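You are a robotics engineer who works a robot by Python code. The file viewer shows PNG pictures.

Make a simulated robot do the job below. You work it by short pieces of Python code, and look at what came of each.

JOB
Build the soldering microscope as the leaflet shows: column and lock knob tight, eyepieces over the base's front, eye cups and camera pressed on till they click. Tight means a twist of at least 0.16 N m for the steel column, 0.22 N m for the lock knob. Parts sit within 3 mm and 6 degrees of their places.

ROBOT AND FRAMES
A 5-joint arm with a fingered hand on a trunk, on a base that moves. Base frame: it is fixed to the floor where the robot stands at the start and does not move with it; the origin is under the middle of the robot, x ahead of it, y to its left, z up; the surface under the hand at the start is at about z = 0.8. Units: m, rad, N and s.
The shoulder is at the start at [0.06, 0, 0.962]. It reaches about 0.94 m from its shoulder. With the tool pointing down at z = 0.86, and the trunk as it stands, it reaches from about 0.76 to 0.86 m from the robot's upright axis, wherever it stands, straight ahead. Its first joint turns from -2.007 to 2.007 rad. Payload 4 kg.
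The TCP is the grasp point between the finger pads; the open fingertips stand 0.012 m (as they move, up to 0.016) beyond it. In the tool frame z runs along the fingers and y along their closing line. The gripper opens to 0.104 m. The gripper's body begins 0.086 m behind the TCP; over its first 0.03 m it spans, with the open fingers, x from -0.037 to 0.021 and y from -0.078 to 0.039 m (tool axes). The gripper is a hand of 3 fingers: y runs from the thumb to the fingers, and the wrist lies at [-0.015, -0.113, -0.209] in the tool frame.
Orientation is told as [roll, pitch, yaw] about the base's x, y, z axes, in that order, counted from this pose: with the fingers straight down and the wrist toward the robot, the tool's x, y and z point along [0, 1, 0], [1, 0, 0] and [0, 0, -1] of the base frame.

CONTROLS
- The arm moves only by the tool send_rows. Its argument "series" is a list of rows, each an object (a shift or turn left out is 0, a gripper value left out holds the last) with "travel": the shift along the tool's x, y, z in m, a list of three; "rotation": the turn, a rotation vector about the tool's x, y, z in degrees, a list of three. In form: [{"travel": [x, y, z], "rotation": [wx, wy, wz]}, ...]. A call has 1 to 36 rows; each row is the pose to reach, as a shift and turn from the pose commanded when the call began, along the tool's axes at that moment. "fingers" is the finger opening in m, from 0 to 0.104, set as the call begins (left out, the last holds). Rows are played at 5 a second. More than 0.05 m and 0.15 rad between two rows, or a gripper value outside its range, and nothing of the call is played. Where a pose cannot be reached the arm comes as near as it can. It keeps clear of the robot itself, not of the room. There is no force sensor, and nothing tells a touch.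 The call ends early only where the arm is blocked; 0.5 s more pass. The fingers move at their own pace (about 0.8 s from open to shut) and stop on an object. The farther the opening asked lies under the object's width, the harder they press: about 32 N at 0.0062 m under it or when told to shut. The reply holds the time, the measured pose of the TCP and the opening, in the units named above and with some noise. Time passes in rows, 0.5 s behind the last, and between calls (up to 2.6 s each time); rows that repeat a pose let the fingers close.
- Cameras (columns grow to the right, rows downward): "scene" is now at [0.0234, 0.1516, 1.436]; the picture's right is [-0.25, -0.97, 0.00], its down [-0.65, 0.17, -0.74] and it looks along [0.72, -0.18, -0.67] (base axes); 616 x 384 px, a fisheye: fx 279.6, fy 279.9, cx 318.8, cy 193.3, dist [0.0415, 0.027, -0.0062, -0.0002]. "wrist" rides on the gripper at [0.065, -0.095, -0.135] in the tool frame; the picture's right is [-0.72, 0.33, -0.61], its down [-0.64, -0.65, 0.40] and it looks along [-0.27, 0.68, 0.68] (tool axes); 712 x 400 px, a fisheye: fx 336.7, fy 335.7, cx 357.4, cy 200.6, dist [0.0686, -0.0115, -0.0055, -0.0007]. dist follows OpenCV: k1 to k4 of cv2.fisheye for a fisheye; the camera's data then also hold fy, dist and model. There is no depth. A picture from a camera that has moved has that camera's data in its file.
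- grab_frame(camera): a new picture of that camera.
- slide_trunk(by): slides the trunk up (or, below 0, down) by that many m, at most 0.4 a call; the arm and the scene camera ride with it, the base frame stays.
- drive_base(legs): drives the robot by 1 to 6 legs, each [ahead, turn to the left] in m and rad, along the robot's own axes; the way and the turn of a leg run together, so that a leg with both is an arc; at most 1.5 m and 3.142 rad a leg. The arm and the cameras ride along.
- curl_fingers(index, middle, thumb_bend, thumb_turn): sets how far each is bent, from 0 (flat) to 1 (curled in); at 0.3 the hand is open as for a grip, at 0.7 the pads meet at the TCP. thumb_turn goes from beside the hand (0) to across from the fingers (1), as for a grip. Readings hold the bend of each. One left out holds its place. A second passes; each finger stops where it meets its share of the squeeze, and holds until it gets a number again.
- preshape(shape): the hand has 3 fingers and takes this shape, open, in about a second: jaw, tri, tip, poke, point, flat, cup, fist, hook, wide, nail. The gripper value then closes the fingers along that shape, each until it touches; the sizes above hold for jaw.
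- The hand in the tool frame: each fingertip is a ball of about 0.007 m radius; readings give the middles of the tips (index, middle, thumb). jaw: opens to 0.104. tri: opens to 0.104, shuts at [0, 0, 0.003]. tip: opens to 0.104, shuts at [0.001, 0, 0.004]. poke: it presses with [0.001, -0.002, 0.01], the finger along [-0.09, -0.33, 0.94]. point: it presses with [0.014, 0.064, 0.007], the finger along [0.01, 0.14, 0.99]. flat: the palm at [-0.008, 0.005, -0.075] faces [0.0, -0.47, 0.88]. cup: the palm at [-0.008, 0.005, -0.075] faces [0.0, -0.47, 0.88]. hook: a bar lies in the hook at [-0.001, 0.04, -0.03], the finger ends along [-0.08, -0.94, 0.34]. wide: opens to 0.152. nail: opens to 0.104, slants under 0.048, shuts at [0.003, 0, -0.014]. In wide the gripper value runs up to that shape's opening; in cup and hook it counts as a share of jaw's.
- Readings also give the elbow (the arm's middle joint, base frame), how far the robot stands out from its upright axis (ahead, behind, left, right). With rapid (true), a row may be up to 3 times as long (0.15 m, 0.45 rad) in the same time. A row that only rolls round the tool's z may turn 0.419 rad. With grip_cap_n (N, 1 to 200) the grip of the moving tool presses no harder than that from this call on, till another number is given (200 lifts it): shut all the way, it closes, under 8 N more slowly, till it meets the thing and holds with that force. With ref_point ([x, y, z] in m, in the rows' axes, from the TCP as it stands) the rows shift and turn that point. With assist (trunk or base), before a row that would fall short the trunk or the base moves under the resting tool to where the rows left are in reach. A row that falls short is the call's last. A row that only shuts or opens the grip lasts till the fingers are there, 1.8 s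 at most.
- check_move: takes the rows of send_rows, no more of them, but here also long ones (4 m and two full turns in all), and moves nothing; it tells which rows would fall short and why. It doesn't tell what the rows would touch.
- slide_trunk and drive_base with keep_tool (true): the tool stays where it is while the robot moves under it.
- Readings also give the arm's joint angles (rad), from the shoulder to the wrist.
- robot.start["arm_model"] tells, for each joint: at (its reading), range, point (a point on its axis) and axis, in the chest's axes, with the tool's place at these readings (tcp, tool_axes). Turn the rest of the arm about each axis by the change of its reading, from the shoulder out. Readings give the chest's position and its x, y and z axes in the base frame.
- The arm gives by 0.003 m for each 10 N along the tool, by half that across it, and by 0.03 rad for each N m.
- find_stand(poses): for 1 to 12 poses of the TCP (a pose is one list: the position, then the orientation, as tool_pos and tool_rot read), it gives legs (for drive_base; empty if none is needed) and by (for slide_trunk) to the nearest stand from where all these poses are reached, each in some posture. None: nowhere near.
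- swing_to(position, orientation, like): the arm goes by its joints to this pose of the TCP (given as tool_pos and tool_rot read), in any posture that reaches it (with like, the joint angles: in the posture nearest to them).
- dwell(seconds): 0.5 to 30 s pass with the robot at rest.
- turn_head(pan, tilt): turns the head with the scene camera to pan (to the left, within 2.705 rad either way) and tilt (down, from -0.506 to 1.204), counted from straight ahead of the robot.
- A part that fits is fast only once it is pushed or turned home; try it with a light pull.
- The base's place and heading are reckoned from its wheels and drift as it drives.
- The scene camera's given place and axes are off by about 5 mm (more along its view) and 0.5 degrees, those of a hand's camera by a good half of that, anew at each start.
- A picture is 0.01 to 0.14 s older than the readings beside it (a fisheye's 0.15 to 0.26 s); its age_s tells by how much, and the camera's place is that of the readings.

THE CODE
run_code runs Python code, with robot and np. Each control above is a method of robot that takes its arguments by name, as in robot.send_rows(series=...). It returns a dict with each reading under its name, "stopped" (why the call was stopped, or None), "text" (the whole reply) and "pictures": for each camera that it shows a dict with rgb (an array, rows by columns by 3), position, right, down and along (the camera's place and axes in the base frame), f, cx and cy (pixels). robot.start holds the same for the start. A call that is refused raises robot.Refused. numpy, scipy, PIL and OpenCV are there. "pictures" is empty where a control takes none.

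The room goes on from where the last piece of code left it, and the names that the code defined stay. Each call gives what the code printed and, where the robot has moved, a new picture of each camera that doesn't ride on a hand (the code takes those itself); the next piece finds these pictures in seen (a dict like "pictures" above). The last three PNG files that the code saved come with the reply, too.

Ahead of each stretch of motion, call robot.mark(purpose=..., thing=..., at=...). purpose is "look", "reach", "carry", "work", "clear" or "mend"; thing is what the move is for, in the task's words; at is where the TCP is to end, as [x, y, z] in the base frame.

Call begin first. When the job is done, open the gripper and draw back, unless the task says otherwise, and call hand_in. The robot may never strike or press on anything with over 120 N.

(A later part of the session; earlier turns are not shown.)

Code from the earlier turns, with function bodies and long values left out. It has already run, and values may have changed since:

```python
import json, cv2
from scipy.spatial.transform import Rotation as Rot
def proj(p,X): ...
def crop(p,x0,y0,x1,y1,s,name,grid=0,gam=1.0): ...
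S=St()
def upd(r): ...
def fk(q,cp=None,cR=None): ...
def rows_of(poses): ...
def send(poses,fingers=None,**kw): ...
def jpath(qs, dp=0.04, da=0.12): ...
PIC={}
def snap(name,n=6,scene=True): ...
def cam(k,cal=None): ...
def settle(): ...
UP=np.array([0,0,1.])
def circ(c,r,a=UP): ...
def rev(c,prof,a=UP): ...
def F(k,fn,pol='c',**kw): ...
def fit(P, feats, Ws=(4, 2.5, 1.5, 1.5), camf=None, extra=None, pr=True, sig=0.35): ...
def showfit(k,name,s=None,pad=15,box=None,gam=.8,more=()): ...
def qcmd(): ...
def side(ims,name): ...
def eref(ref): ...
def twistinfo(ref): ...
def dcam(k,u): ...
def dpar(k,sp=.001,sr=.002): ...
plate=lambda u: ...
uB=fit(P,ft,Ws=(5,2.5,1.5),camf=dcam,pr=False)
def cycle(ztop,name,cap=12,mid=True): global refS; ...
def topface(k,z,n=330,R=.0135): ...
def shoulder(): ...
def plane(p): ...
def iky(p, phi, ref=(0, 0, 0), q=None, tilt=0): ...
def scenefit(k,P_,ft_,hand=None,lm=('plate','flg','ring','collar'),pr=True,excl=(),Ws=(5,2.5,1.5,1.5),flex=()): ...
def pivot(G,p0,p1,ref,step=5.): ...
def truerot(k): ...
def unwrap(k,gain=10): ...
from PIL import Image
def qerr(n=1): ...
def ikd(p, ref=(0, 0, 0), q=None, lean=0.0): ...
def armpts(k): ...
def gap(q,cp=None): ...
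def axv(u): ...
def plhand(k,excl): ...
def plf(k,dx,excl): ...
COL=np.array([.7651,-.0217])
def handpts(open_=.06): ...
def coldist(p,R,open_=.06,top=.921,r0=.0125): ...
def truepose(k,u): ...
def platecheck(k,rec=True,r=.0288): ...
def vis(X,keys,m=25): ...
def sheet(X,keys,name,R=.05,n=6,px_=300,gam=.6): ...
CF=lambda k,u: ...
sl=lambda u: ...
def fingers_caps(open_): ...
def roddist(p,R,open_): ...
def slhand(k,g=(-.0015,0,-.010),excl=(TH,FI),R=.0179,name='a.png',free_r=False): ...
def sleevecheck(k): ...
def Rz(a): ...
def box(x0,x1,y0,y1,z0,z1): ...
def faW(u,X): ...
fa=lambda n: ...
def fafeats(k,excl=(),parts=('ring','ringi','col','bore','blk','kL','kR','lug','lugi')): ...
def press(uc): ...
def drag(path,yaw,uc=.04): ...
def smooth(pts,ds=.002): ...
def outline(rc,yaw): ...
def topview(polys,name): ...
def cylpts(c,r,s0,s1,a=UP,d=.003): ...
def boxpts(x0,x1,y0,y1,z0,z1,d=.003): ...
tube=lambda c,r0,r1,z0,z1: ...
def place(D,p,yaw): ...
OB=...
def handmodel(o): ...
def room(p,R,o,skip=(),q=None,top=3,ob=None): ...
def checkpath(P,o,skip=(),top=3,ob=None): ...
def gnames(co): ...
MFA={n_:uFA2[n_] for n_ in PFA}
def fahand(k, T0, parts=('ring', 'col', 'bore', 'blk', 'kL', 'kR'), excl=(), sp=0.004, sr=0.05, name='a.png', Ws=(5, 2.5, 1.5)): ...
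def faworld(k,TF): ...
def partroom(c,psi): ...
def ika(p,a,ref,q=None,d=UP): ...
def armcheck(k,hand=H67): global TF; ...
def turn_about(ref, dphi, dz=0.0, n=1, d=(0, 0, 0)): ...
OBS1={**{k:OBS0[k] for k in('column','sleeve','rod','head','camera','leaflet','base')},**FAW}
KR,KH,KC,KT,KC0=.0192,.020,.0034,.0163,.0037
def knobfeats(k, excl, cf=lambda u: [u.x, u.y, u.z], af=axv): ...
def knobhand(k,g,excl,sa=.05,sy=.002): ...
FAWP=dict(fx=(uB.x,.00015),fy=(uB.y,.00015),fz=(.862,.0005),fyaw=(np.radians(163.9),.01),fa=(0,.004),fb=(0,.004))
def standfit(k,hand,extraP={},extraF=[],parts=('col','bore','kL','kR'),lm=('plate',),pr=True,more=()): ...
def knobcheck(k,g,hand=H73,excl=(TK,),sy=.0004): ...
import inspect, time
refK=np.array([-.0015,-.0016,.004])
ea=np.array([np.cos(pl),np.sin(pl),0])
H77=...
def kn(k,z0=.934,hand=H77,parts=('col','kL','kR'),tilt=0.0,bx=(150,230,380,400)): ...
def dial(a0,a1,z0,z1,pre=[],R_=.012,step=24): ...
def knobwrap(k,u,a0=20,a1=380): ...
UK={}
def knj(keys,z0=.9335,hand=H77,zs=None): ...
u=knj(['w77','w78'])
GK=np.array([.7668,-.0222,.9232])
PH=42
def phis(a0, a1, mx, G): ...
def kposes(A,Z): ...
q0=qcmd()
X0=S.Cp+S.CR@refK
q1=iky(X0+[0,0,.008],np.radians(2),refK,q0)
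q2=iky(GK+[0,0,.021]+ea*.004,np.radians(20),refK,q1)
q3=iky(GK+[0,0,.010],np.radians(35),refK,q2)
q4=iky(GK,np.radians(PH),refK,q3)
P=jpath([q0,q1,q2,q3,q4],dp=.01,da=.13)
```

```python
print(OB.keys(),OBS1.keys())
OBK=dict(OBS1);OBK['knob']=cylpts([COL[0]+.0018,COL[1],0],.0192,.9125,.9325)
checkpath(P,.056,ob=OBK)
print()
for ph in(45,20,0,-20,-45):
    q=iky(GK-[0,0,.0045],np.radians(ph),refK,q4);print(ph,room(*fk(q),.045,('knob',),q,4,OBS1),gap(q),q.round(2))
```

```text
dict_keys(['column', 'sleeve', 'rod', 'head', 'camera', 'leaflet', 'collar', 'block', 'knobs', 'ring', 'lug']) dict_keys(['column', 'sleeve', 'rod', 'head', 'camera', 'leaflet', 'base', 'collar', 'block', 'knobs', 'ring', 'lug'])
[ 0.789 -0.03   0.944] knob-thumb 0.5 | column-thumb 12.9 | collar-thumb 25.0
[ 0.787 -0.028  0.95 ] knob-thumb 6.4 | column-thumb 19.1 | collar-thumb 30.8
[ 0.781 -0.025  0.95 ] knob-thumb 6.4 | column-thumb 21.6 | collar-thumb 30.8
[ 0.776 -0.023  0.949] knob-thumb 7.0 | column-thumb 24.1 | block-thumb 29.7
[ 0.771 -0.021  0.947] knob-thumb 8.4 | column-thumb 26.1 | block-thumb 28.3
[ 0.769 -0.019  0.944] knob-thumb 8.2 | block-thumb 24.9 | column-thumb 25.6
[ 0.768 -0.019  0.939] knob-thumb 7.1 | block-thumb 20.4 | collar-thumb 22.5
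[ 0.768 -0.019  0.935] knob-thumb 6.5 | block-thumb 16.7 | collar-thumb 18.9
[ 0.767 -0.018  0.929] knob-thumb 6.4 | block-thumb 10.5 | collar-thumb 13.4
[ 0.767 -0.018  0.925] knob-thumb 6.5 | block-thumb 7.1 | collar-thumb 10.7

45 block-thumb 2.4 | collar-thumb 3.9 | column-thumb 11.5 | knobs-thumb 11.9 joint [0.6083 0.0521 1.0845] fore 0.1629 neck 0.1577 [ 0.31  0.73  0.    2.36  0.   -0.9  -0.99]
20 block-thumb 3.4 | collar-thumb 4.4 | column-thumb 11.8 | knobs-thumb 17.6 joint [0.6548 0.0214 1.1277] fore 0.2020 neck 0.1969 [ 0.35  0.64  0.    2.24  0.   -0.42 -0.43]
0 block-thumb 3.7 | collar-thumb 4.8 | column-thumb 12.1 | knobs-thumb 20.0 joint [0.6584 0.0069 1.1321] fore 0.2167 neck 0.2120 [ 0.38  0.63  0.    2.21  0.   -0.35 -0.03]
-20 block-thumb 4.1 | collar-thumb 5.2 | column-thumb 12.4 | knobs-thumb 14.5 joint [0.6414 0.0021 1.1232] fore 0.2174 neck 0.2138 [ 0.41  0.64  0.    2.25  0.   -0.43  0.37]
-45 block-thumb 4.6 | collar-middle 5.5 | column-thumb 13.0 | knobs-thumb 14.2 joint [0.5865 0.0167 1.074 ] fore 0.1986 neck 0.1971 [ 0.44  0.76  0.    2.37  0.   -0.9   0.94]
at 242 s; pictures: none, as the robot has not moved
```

```python
robot.mark(purpose='reach',thing='lock knob',at=P[-1][0].tolist())
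r=send(P);twistinfo(refK)
A=phis(PH,-PH,.145,GK);Pst=[(S.Cp,S.CR)]*2+kposes(A,np.linspace(GK[2]-.0003,GK[2]-.0012,len(A)))
robot.mark(purpose='work',thing='lock knob',at=Pst[-1][0].tolist())
r=send(Pst,fingers=0,grip_cap_n=12);twistinfo(refK);snap('79',scene=False);print(len(Pst))
```

```text
t 244.8 stop None pos [0.7651, -0.0184, 0.9259] rpy [-0.663, -0.001, 0.382] open 0.0555 bend [0.49, 0.48, 0.49, 1.0] q [0.314, 0.682, 0.0, 2.354, 0.0, -0.787, -0.915] chest [0.2535, 0.1409, 1.2085] xyh [0.2531, 0.1411, 0.014]
  err mm [-1.8 -0.2  0.5] deg [ 0.13 -0.01 -0.28]
ref [ 0.7637 -0.0228  0.9243] err mm [-3.1 -0.6  1.1] rot err mrad [ 2.2  1.9 -4.2] dq7 0.0017
t 244.8 bend [0.49, 0.48, 0.49, 1.0] open 0.0555 tips [[0.0059, 0.0348, 0.0041], [-0.0109, 0.0354, 0.005], [0.0004, -0.0359, 0.0035]] h [ 0.0253  0.0253 -0.0308] v [ 0.0242  0.0253 -0.0188]
t 249.6 stop None pos [0.7645, -0.0249, 0.9275] rpy [0.614, 0.005, -1.083] open 0.0287 bend [0.6, 0.6, 0.58, 1.0] q [0.44, 0.714, 0.0, 2.368, 0.0, -0.796, 0.869] chest [0.2536, 0.1411, 1.2085] xyh [0.2531, 0.1411, 0.014]
  err mm [-2.1 -0.8  1.4] deg [ 0.23  0.18 -0.17]
ref [ 0.7631 -0.023   0.9215] err mm [-3.7 -0.8 -0.5] rot err mrad [ 3.5  3.9 -2.9] dq7 0.0044
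t 249.6 bend [0.6, 0.6, 0.58, 1.0] open 0.0287 tips [[0.0065, 0.0212, 0.0041], [-0.011, 0.0202, 0.004], [0.0006, -0.0251, 0.003]] h [ 0.0145  0.0137 -0.0219] v [ 0.016   0.0154 -0.0127]
17
at 250 s; pictures: scene, w.png
```

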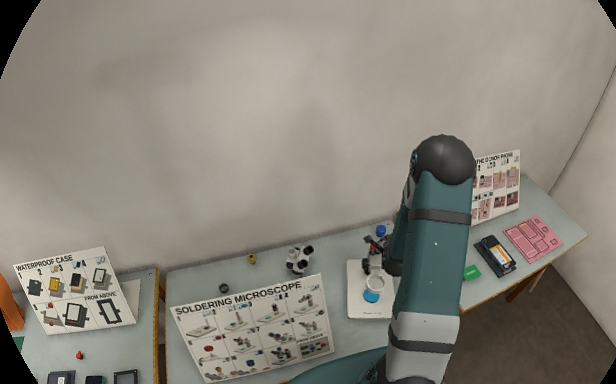

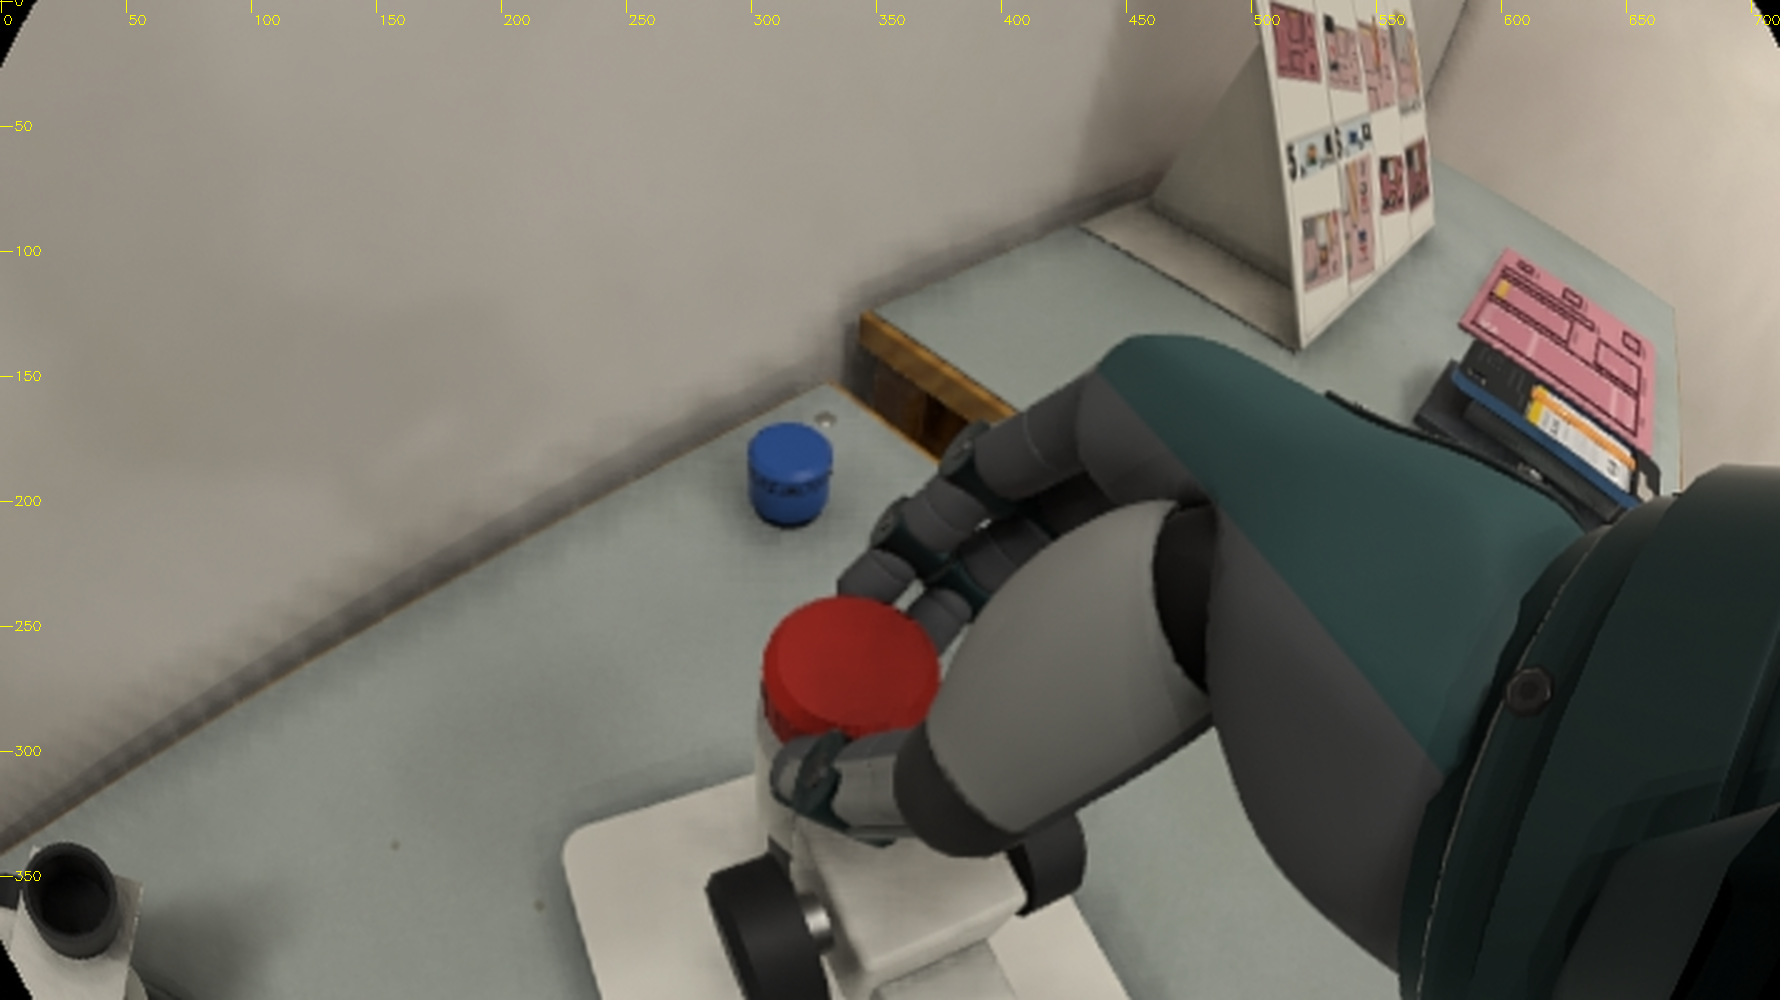

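```python
settle();snap('79',scene=False)
H79=[(305,305),(318,294),(335,289),(366,290),(372,275),(378,262),(372,245),(350,236),(333,236),(335,222),(380,165),(450,130),(712,170),(712,400),(560,400),(480,290),(410,342),(355,342),(320,335),(306,322)]
u=kn('w79',z0=.932,hand=H79,parts=('kL','kR'),bx=(210,220,450,400))
```

```text
w79x=0.0015(0.4)  w79y=0.0004(0.4)  w79z=0.0008(0.3)  w79a=-0.0007(1.1)  w79b=-0.0003(1.2)  w79c=0.0010(1.4)  fx=0.7649(0.1)  fy=-0.0214(0.1)  fz=0.8614(0.3)  fyaw=2.8647(2.3)  fa=-0.0008(2.9)  fb=-0.0057(3.5)  nx=0.0001(0.2)  ny=-0.0003(0.2)  nz=0.9332(0.3)
  fit: w79:158/0.08 w79:45/0.18 w79:77/0.34 w79:113/0.18 w79:43/0.43
knob top 0.9332 above collar 5.8 thumb rel mm: ahead -16.4 left 15.2 up -8.8 true-cmd [-2.2 -0.6  0.3]
at 250 s; pictures: scene, w.png, b.png
```

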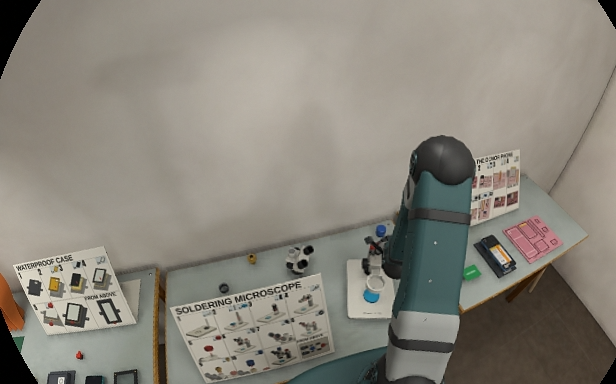

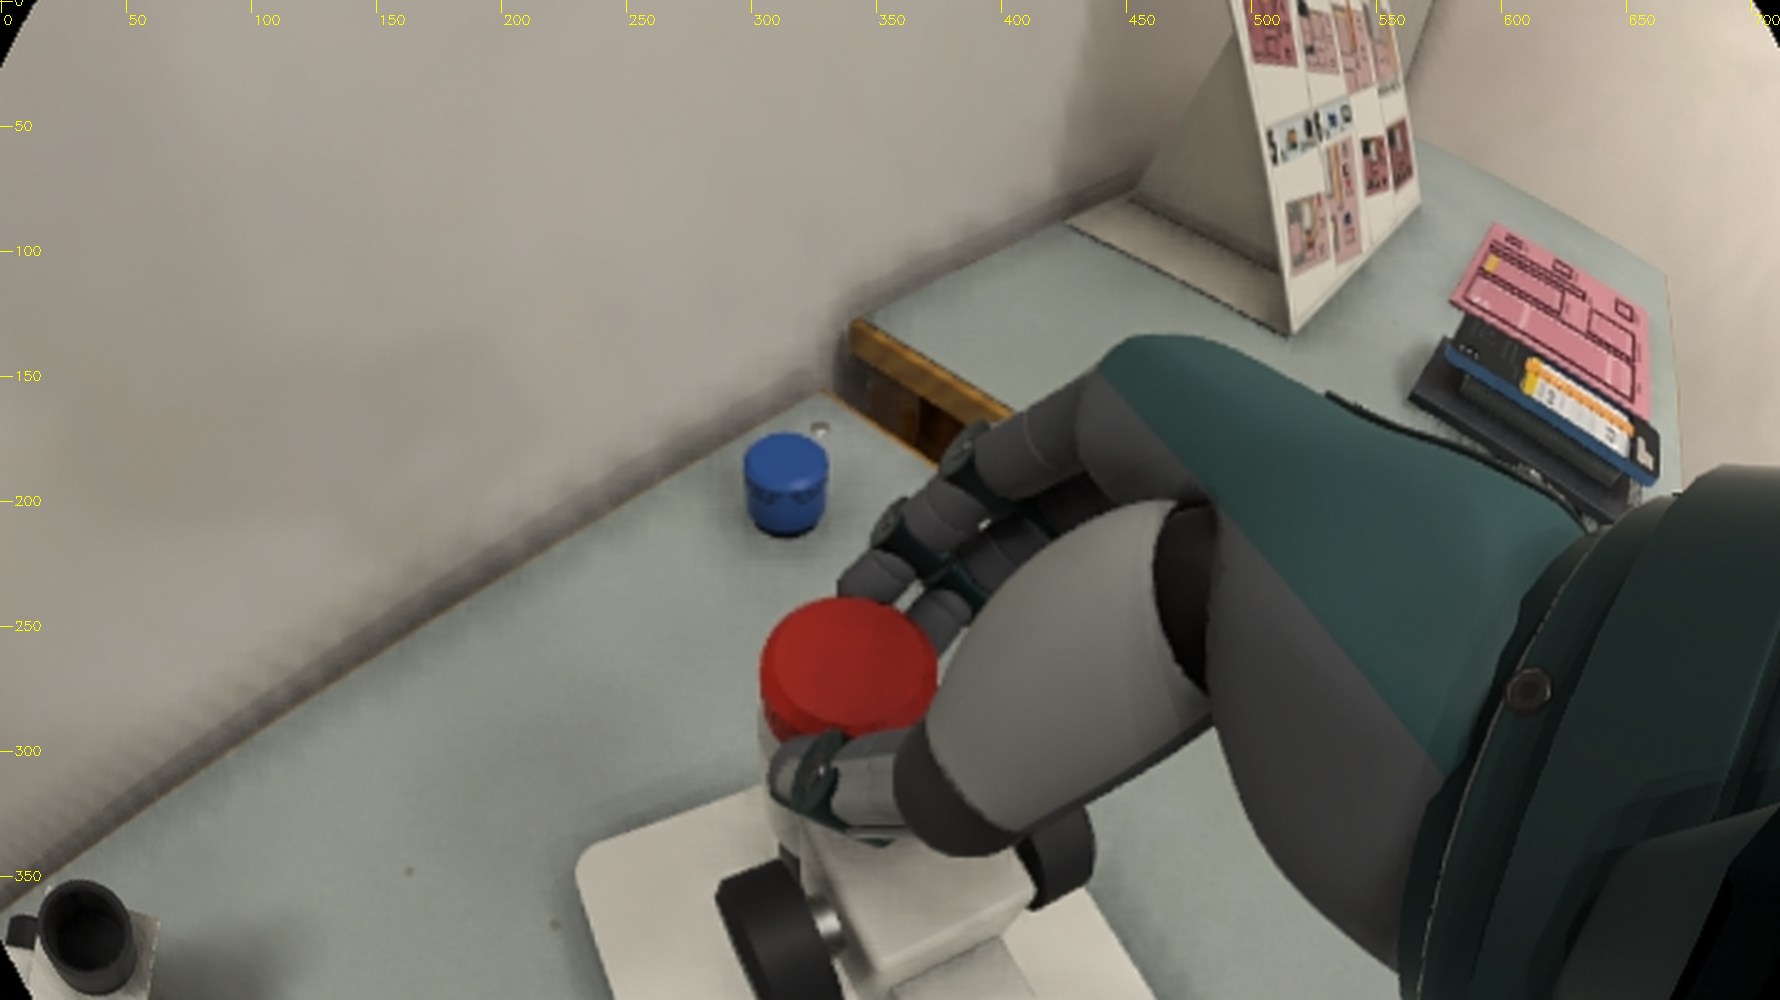

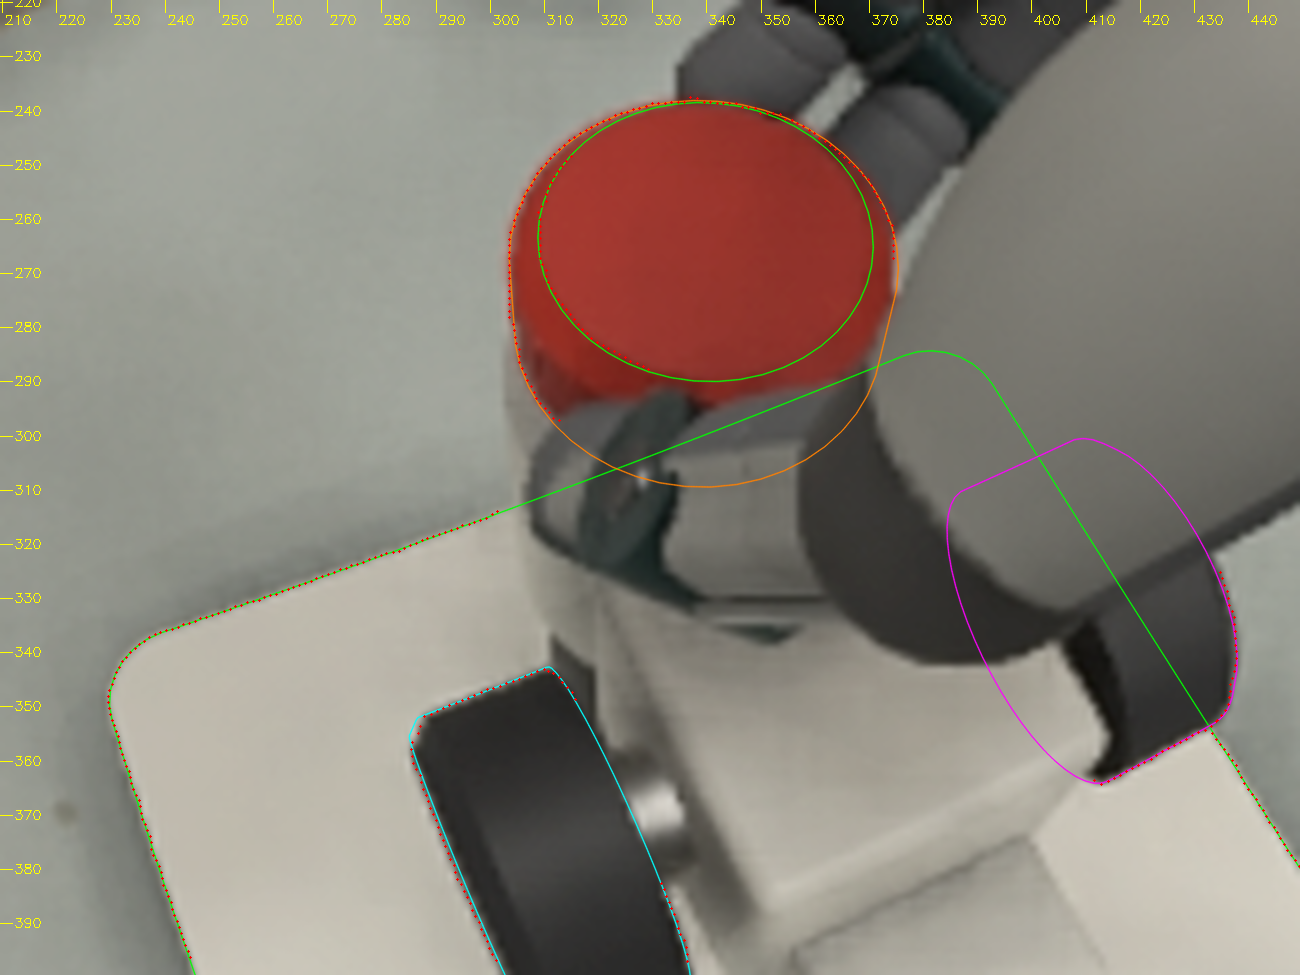

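```python
def kcycle(z,cap=12,mx=.2,dz=.0008,a0=PH,a1=-PH,start=None,o=.045):
    A=phis(-PH if start is None else start,a0,.3,GK);zc=(S.Cp+S.CR@refK)[2];P=[(S.Cp,S.CR)]+kposes(A,np.linspace(zc,z,len(A)))
    robot.mark(purpose='reach',thing='lock knob',at=P[-1][0].tolist());r=robot.send_rows(series=rows_of(P),fingers=o,rapid=True);upd(r);S.Cp,S.CR=P[-1]
    if r['stopped']: print(r['text']);return False
    A=phis(a0,a1,mx,GK);P=[(S.Cp,S.CR)]+kposes(A,np.linspace(z-.0003,z-dz,len(A)))
    robot.mark(purpose='work',thing='lock knob',at=P[-1][0].tolist());r=robot.send_rows(series=rows_of(P),fingers=0.,grip_cap_n=cap,rapid=mx>.15);upd(r);S.Cp,S.CR=P[-1]
    T=np.array(r['fingertips']);print('t',r['t'],'err',(eref(refK)*1e3).round(1),'open',r['opening'],'tips',(T[:,:2]*1e3).round(1).tolist(),'dq7 %.4f'%(S.q[6]-qcmd()[6]))
    if r['stopped']: print(r['text']);return False
    return True
for i in range(4):
    if not kcycle(GK[2]-.0006-.0003*i): break
settle();snap('80',scene=False);u=kn('w80',z0=.932,hand=H79,parts=('kL','kR'),bx=(210,220,450,400))
```

```text
t 256.2 err [-3.3 -0.5  0.1] open 0.0318 tips [[5.6, 22.2], [-11.3, 20.8], [0.4, -25.0]] dq7 0.0075
t 263.4 err [-2.4 -0.4  0.7] open 0.0302 tips [[6.1, 21.3], [-11.5, 21.4], [0.6, -25.6]] dq7 0.0065
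t 269.5 err [-1.5 -0.   0.3] open 0.0296 tips [[5.7, 21.5], [-10.3, 21.9], [1.5, -25.6]] dq7 0.0046
t 275.7 err [-2.  -1.1  0.2] open 0.0308 tips [[6.1, 22.6], [-11.0, 21.0], [0.0, -25.2]] dq7 0.0014
w80x=0.0004(0.4)  w80y=0.0014(0.4)  w80z=-0.0000(0.3)  w80a=-0.0003(1.1)  w80b=0.0014(1.2)  w80c=0.0005(1.4)  fx=0.7649(0.1)  fy=-0.0215(0.1)  fz=0.8615(0.3)  fyaw=2.8685(2.2)  fa=-0.0016(3.0)  fb=-0.0052(3.5)  nx=0.0001(0.2)  ny=-0.0004(0.2)  nz=0.9321(0.3)
  fit: w80:160/0.09 w80:46/0.23 w80:77/0.48 w80:110/0.24 w80:42/0.38
knob top 0.9321 above collar 4.6 thumb rel mm: ahead -17.0 left 15.8 up -9.5 true-cmd [-1.8  0.3 -0. ]
at 276 s; pictures: scene, w.png, b.png
```

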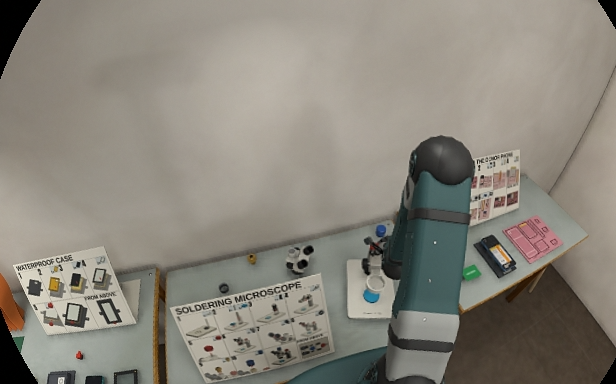

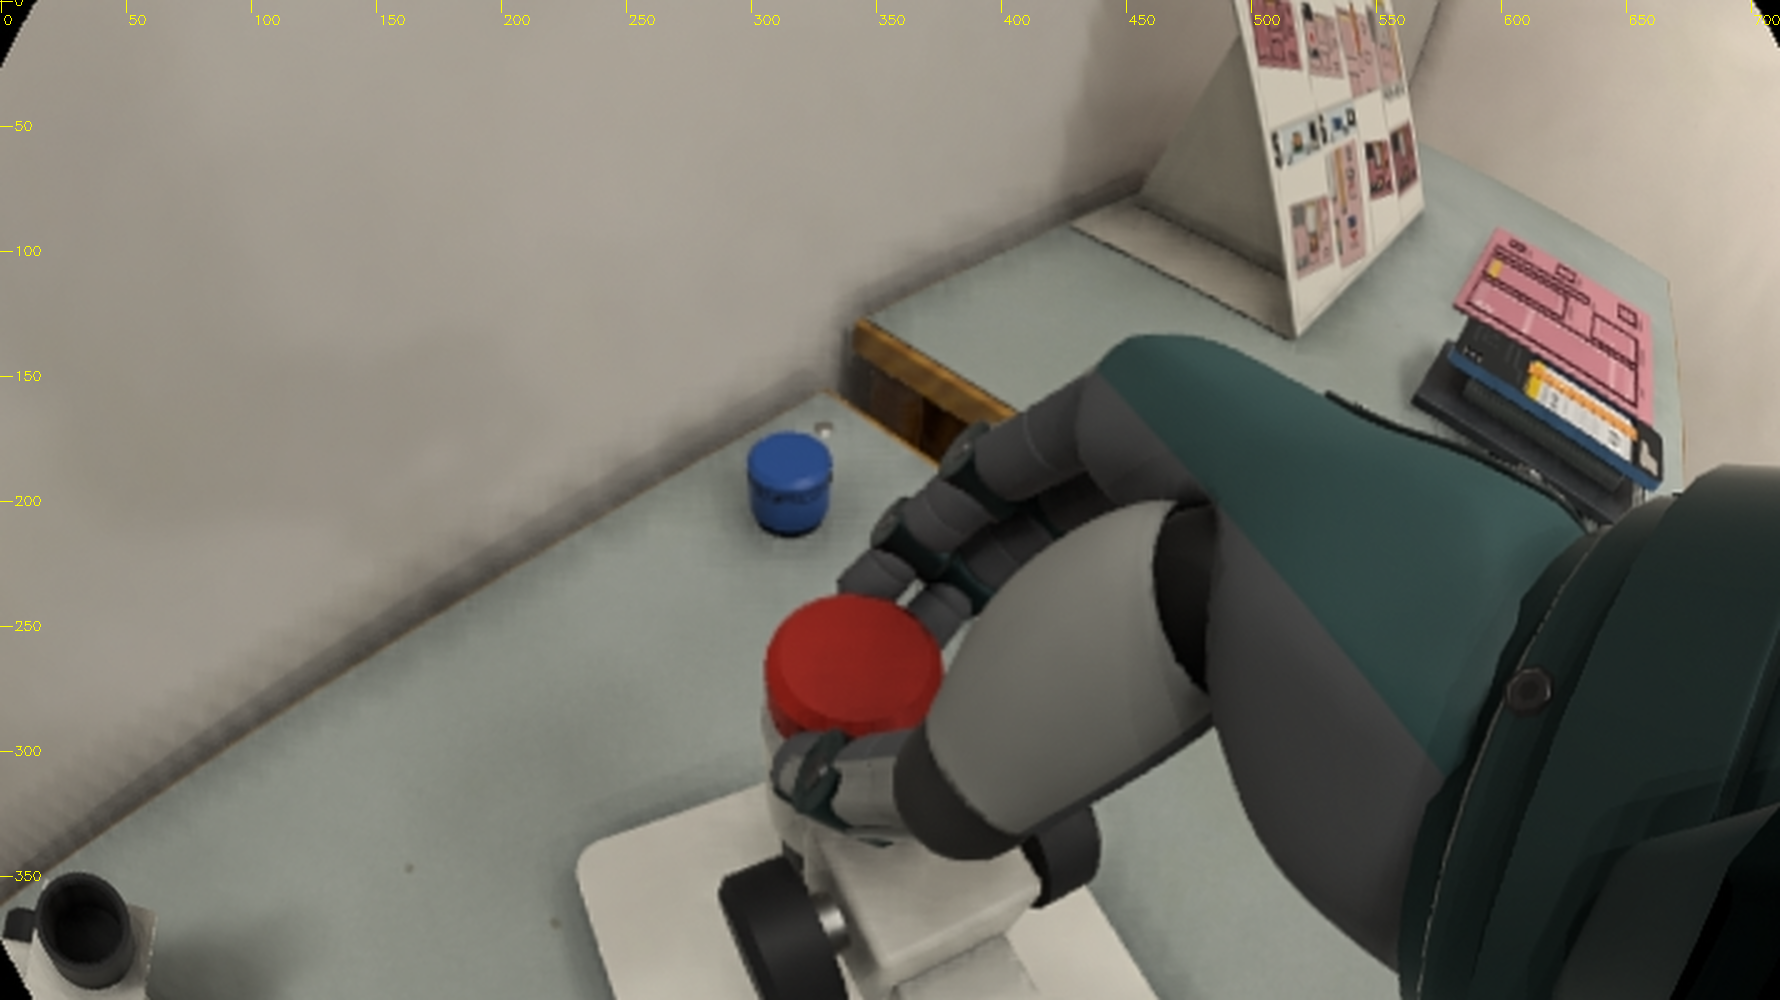

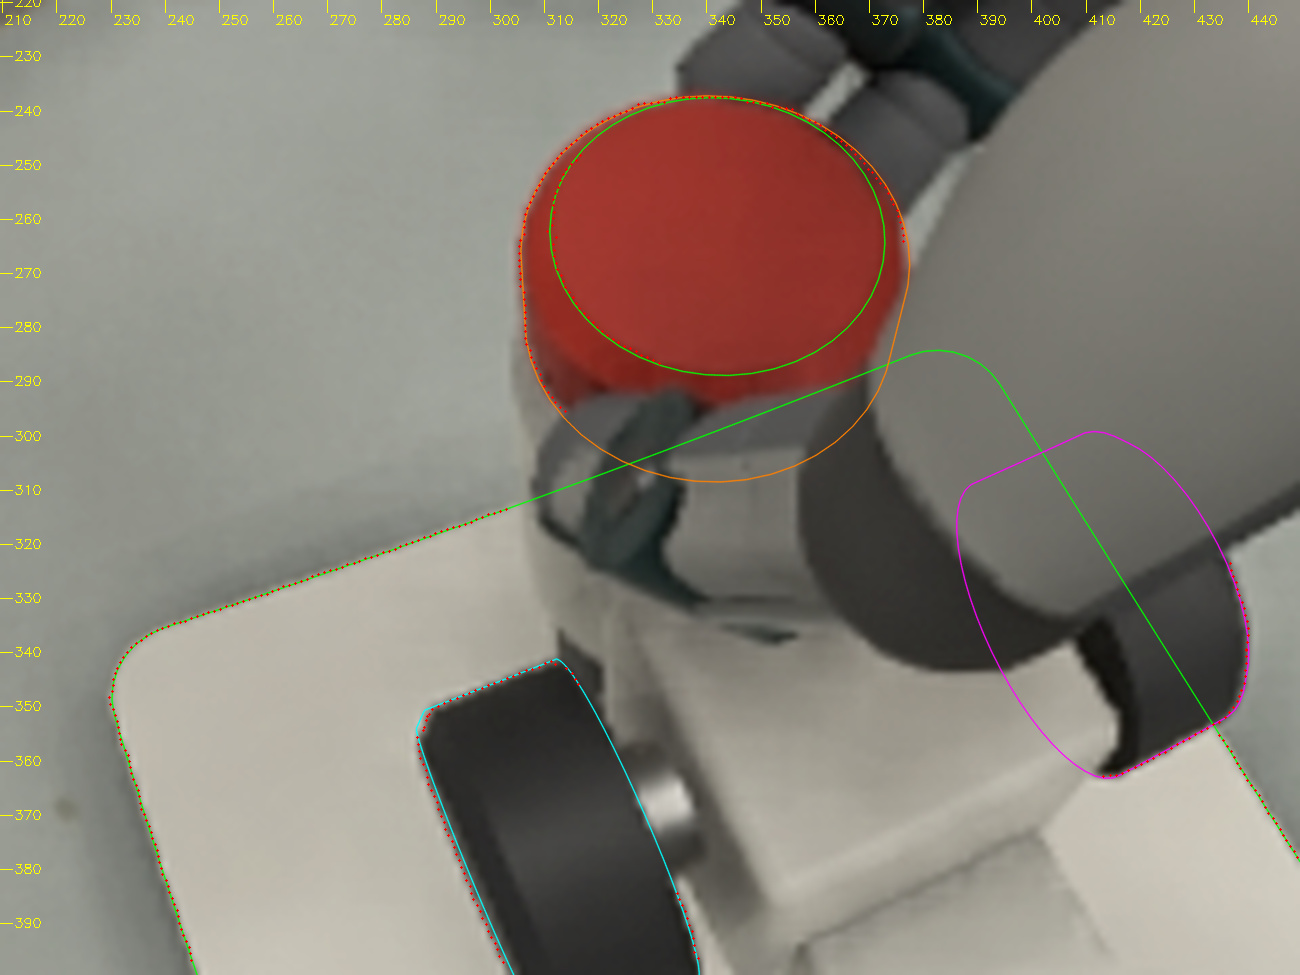

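```python
ZK=GK[2]-.0015
def krun(n,**kw):
    global ZK
    for i in range(n):
        ZK=max(ZK-.00028,.9182)
        if not kcycle(ZK,mx=.24,**kw): break
        if S.r['fingertips'][2][0]<-.0012 or S.q[6]-qcmd()[6]<-.006: print('drag');break
krun(9)
settle();snap('81',scene=False);u=kn('w81',z0=.9295,hand=H79,parts=('kL','kR'),bx=(210,220,450,400))
```

```text
t 282.3 err [-1.8 -0.   0.4] open 0.0294 tips [[5.7, 21.0], [-10.9, 22.0], [1.0, -25.9]] dq7 0.0105
t 288.7 err [-1.8 -0.6  1.5] open 0.0292 tips [[6.8, 22.1], [-10.7, 21.0], [0.9, -25.6]] dq7 0.0055
t 295.1 err [-2.2  0.5  0.5] open 0.0304 tips [[5.6, 21.3], [-11.1, 21.9], [1.6, -25.4]] dq7 0.0089
t 301.3 err [-1.9  0.3 -0.2] open 0.0294 tips [[7.1, 21.5], [-11.1, 20.8], [0.9, -24.9]] dq7 0.0072
t 307.5 err [-3.4  0.7 -0.3] open 0.0304 tips [[5.7, 21.3], [-11.0, 20.5], [0.6, -25.1]] dq7 0.0025
t 313.8 err [-2.3  1.2 -0.5] open 0.03 tips [[5.8, 21.3], [-11.0, 21.5], [0.9, -24.2]] dq7 0.0065
t 319.8 err [-2.5  1.1  0.6] open 0.0315 tips [[6.6, 22.1], [-11.3, 21.2], [0.3, -23.8]] dq7 0.0026
t 325.6 err [-2.7  0.2  0.2] open 0.0308 tips [[5.8, 21.3], [-11.1, 21.7], [0.7, -24.7]] dq7 0.0112
t 331.8 err [-3.3  0.1  0.4] open 0.0306 tips [[6.5, 21.6], [-11.6, 21.1], [0.7, -25.6]] dq7 0.0027
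w81x=0.0006(0.4)  w81y=0.0006(0.4)  w81z=0.0004(0.3)  w81a=-0.0013(1.1)  w81b=0.0013(1.2)  w81c=0.0001(1.4)  fx=0.7649(0.1)  fy=-0.0215(0.1)  fz=0.8613(0.3)  fyaw=2.8725(2.3)  fa=-0.0018(3.1)  fb=-0.0054(3.5)  nx=0.0001(0.2)  ny=-0.0004(0.2)  nz=0.9298(0.3)
  fit: w81:162/0.07 w81:45/0.21 w81:77/0.52 w81:109/0.23 w81:39/0.37
knob top 0.9298 above collar 2.6 thumb rel mm: ahead -16.8 left 16.5 up -8.8 true-cmd [-2.   0.1  0.7]
at 332 s; pictures: scene, w.png, b.png
```

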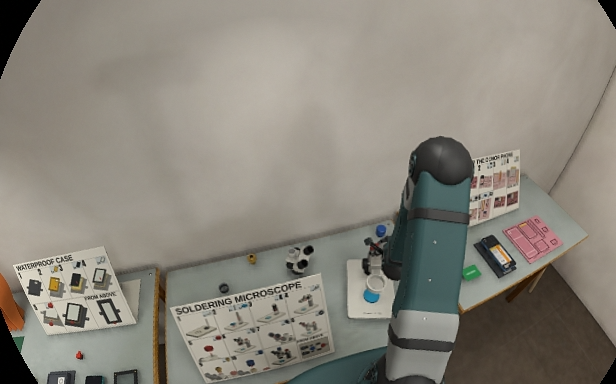

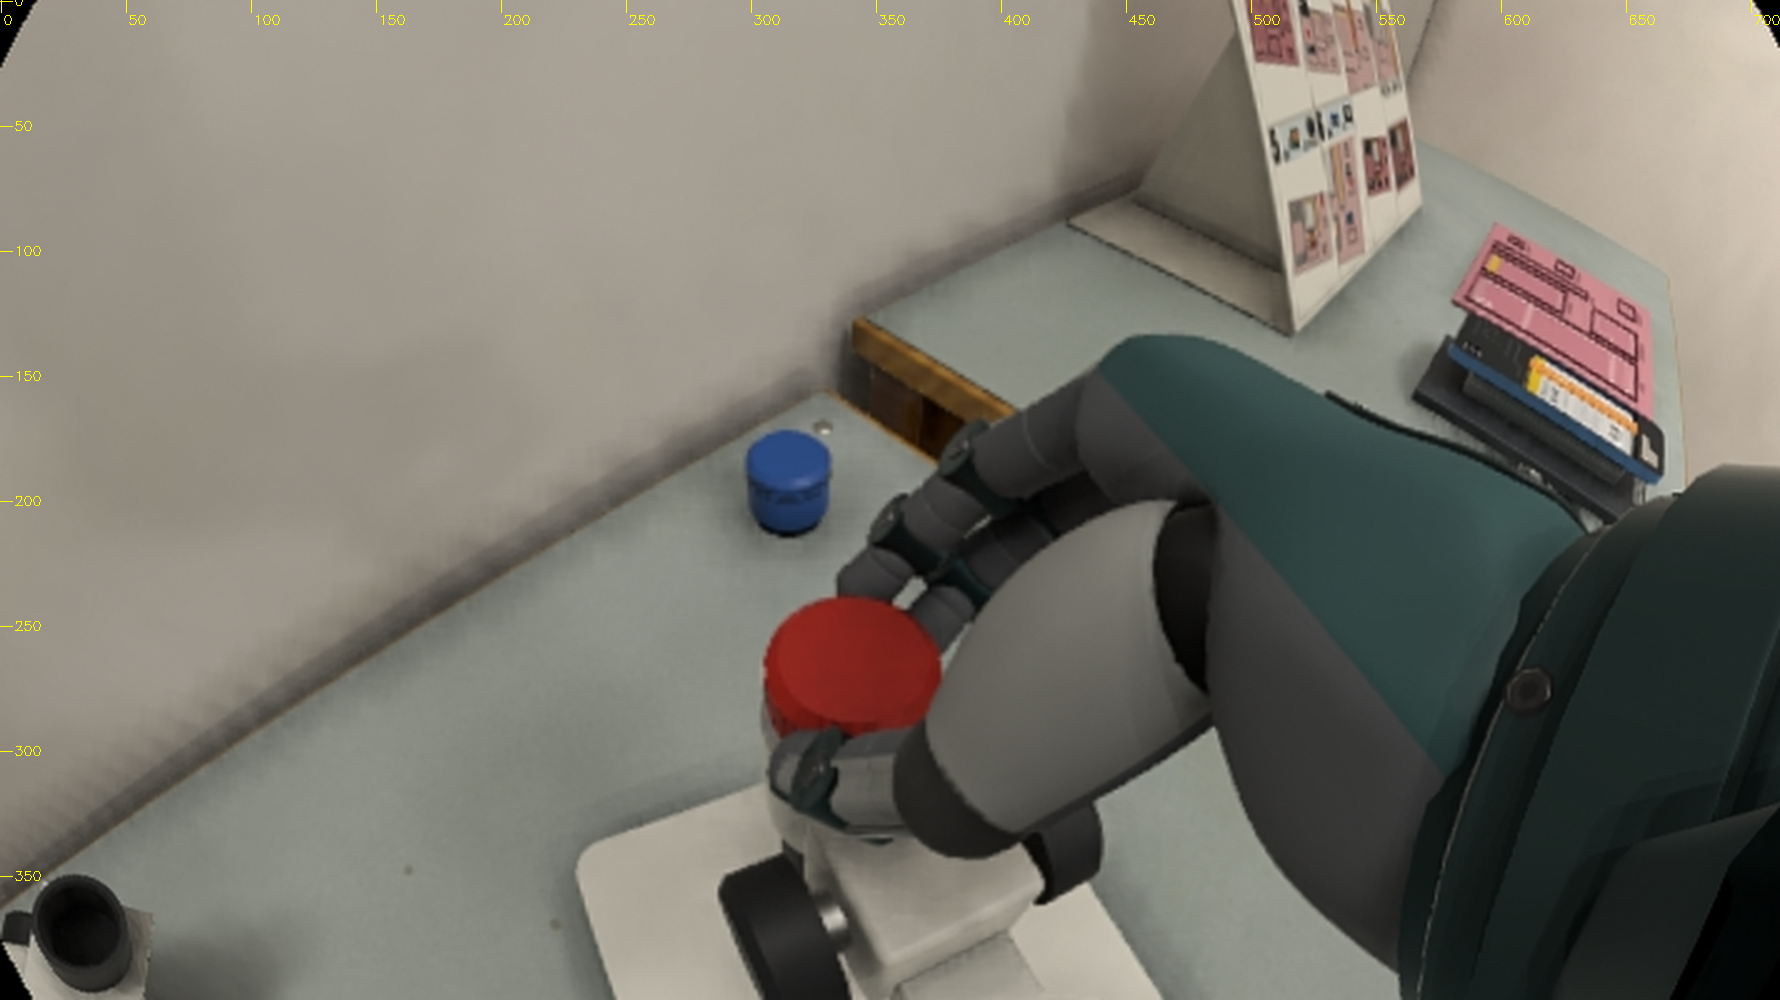

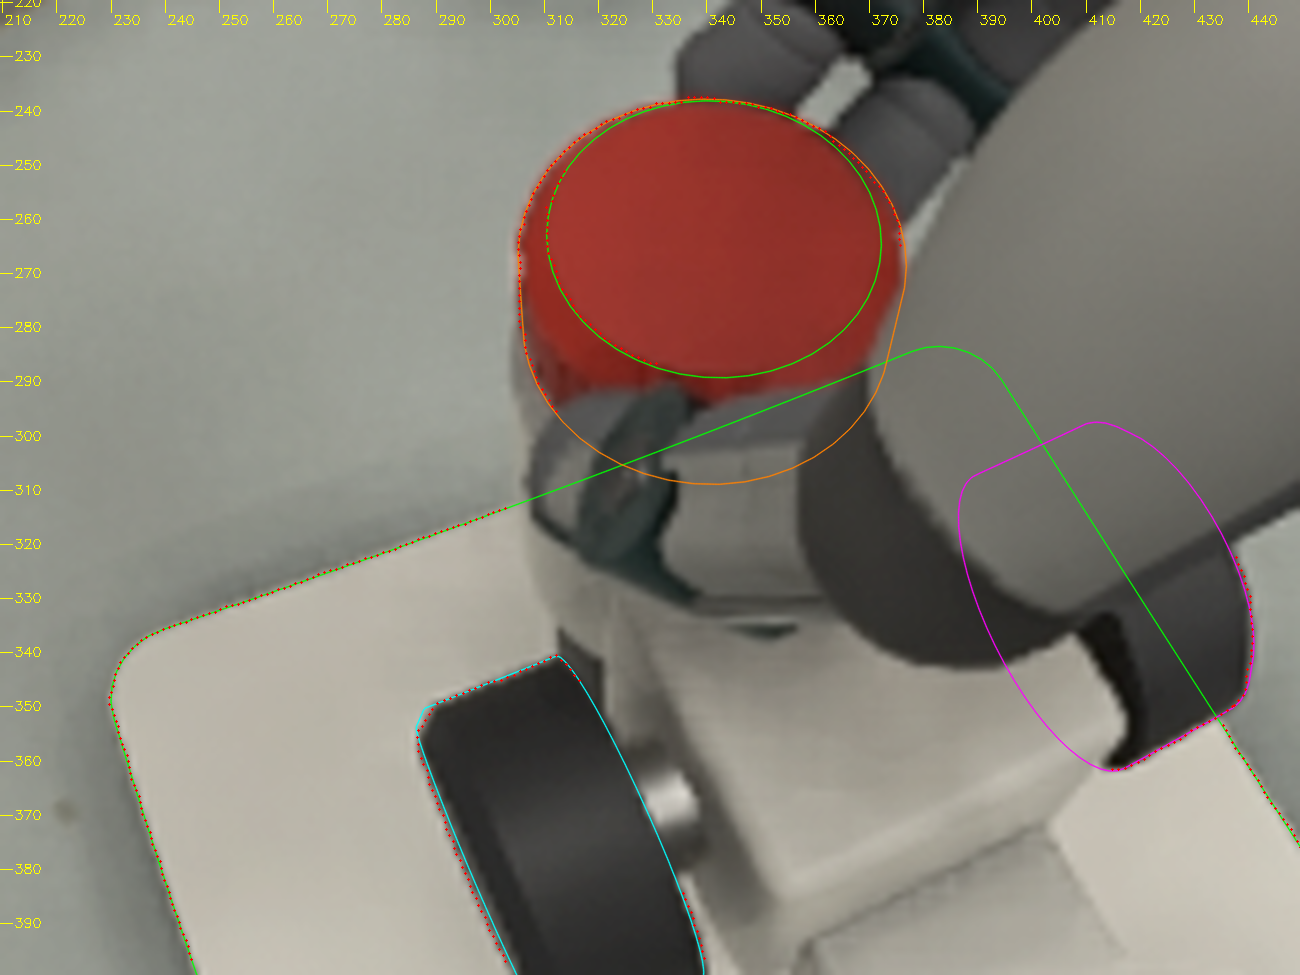

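```python
krun(8,cap=14)
settle();snap('82',scene=False);u=kn('w82',z0=.928,hand=H79,parts=('kL','kR'),bx=(210,220,450,400))
```

```text
t 338.2 err [-1.4  1.9  2.2] open 0.0299 tips [[6.4, 21.0], [-11.0, 21.7], [0.1, -25.1]] dq7 0.0100
t 344.2 err [-1.9 -0.1  1. ] open 0.0281 tips [[5.4, 20.8], [-10.9, 19.7], [0.7, -25.6]] dq7 0.0091
t 350.2 err [-3.   0.1  1.1] open 0.0279 tips [[5.5, 20.3], [-10.7, 21.7], [0.5, -24.3]] dq7 0.0046
t 356.3 err [-0.9  1.8  1.6] open 0.0296 tips [[6.6, 19.8], [-10.9, 21.1], [0.2, -24.3]] dq7 0.0051
t 362.3 err [-1.3  2.1  0.5] open 0.0308 tips [[7.6, 20.2], [-11.6, 21.8], [-0.6, -24.3]] dq7 0.0070
t 368.3 err [-2.1  1.   0.8] open 0.0316 tips [[5.4, 22.4], [-10.0, 22.7], [-1.3, -24.0]] dq7 0.0017
drag
w82x=0.0010(0.4)  w82y=0.0002(0.4)  w82z=0.0004(0.3)  w82a=0.0006(1.1)  w82b=-0.0005(1.2)  w82c=0.0017(1.4)  fx=0.7650(0.1)  fy=-0.0213(0.1)  fz=0.8620(0.3)  fyaw=2.8373(2.2)  fa=-0.0009(2.8)  fb=-0.0030(3.5)  nx=0.0000(0.2)  ny=-0.0004(0.1)  nz=0.9285(0.4)
  fit: w82:161/0.09 w82:49/0.20 w82:86/0.29 w82:101/0.20 w82:42/0.25
knob top 0.9285 above collar 0.6 thumb rel mm: ahead -16.6 left 15.8 up -8.9 true-cmd [-1.1  1.5  1. ]
at 369 s; pictures: scene, w.png, b.png
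```

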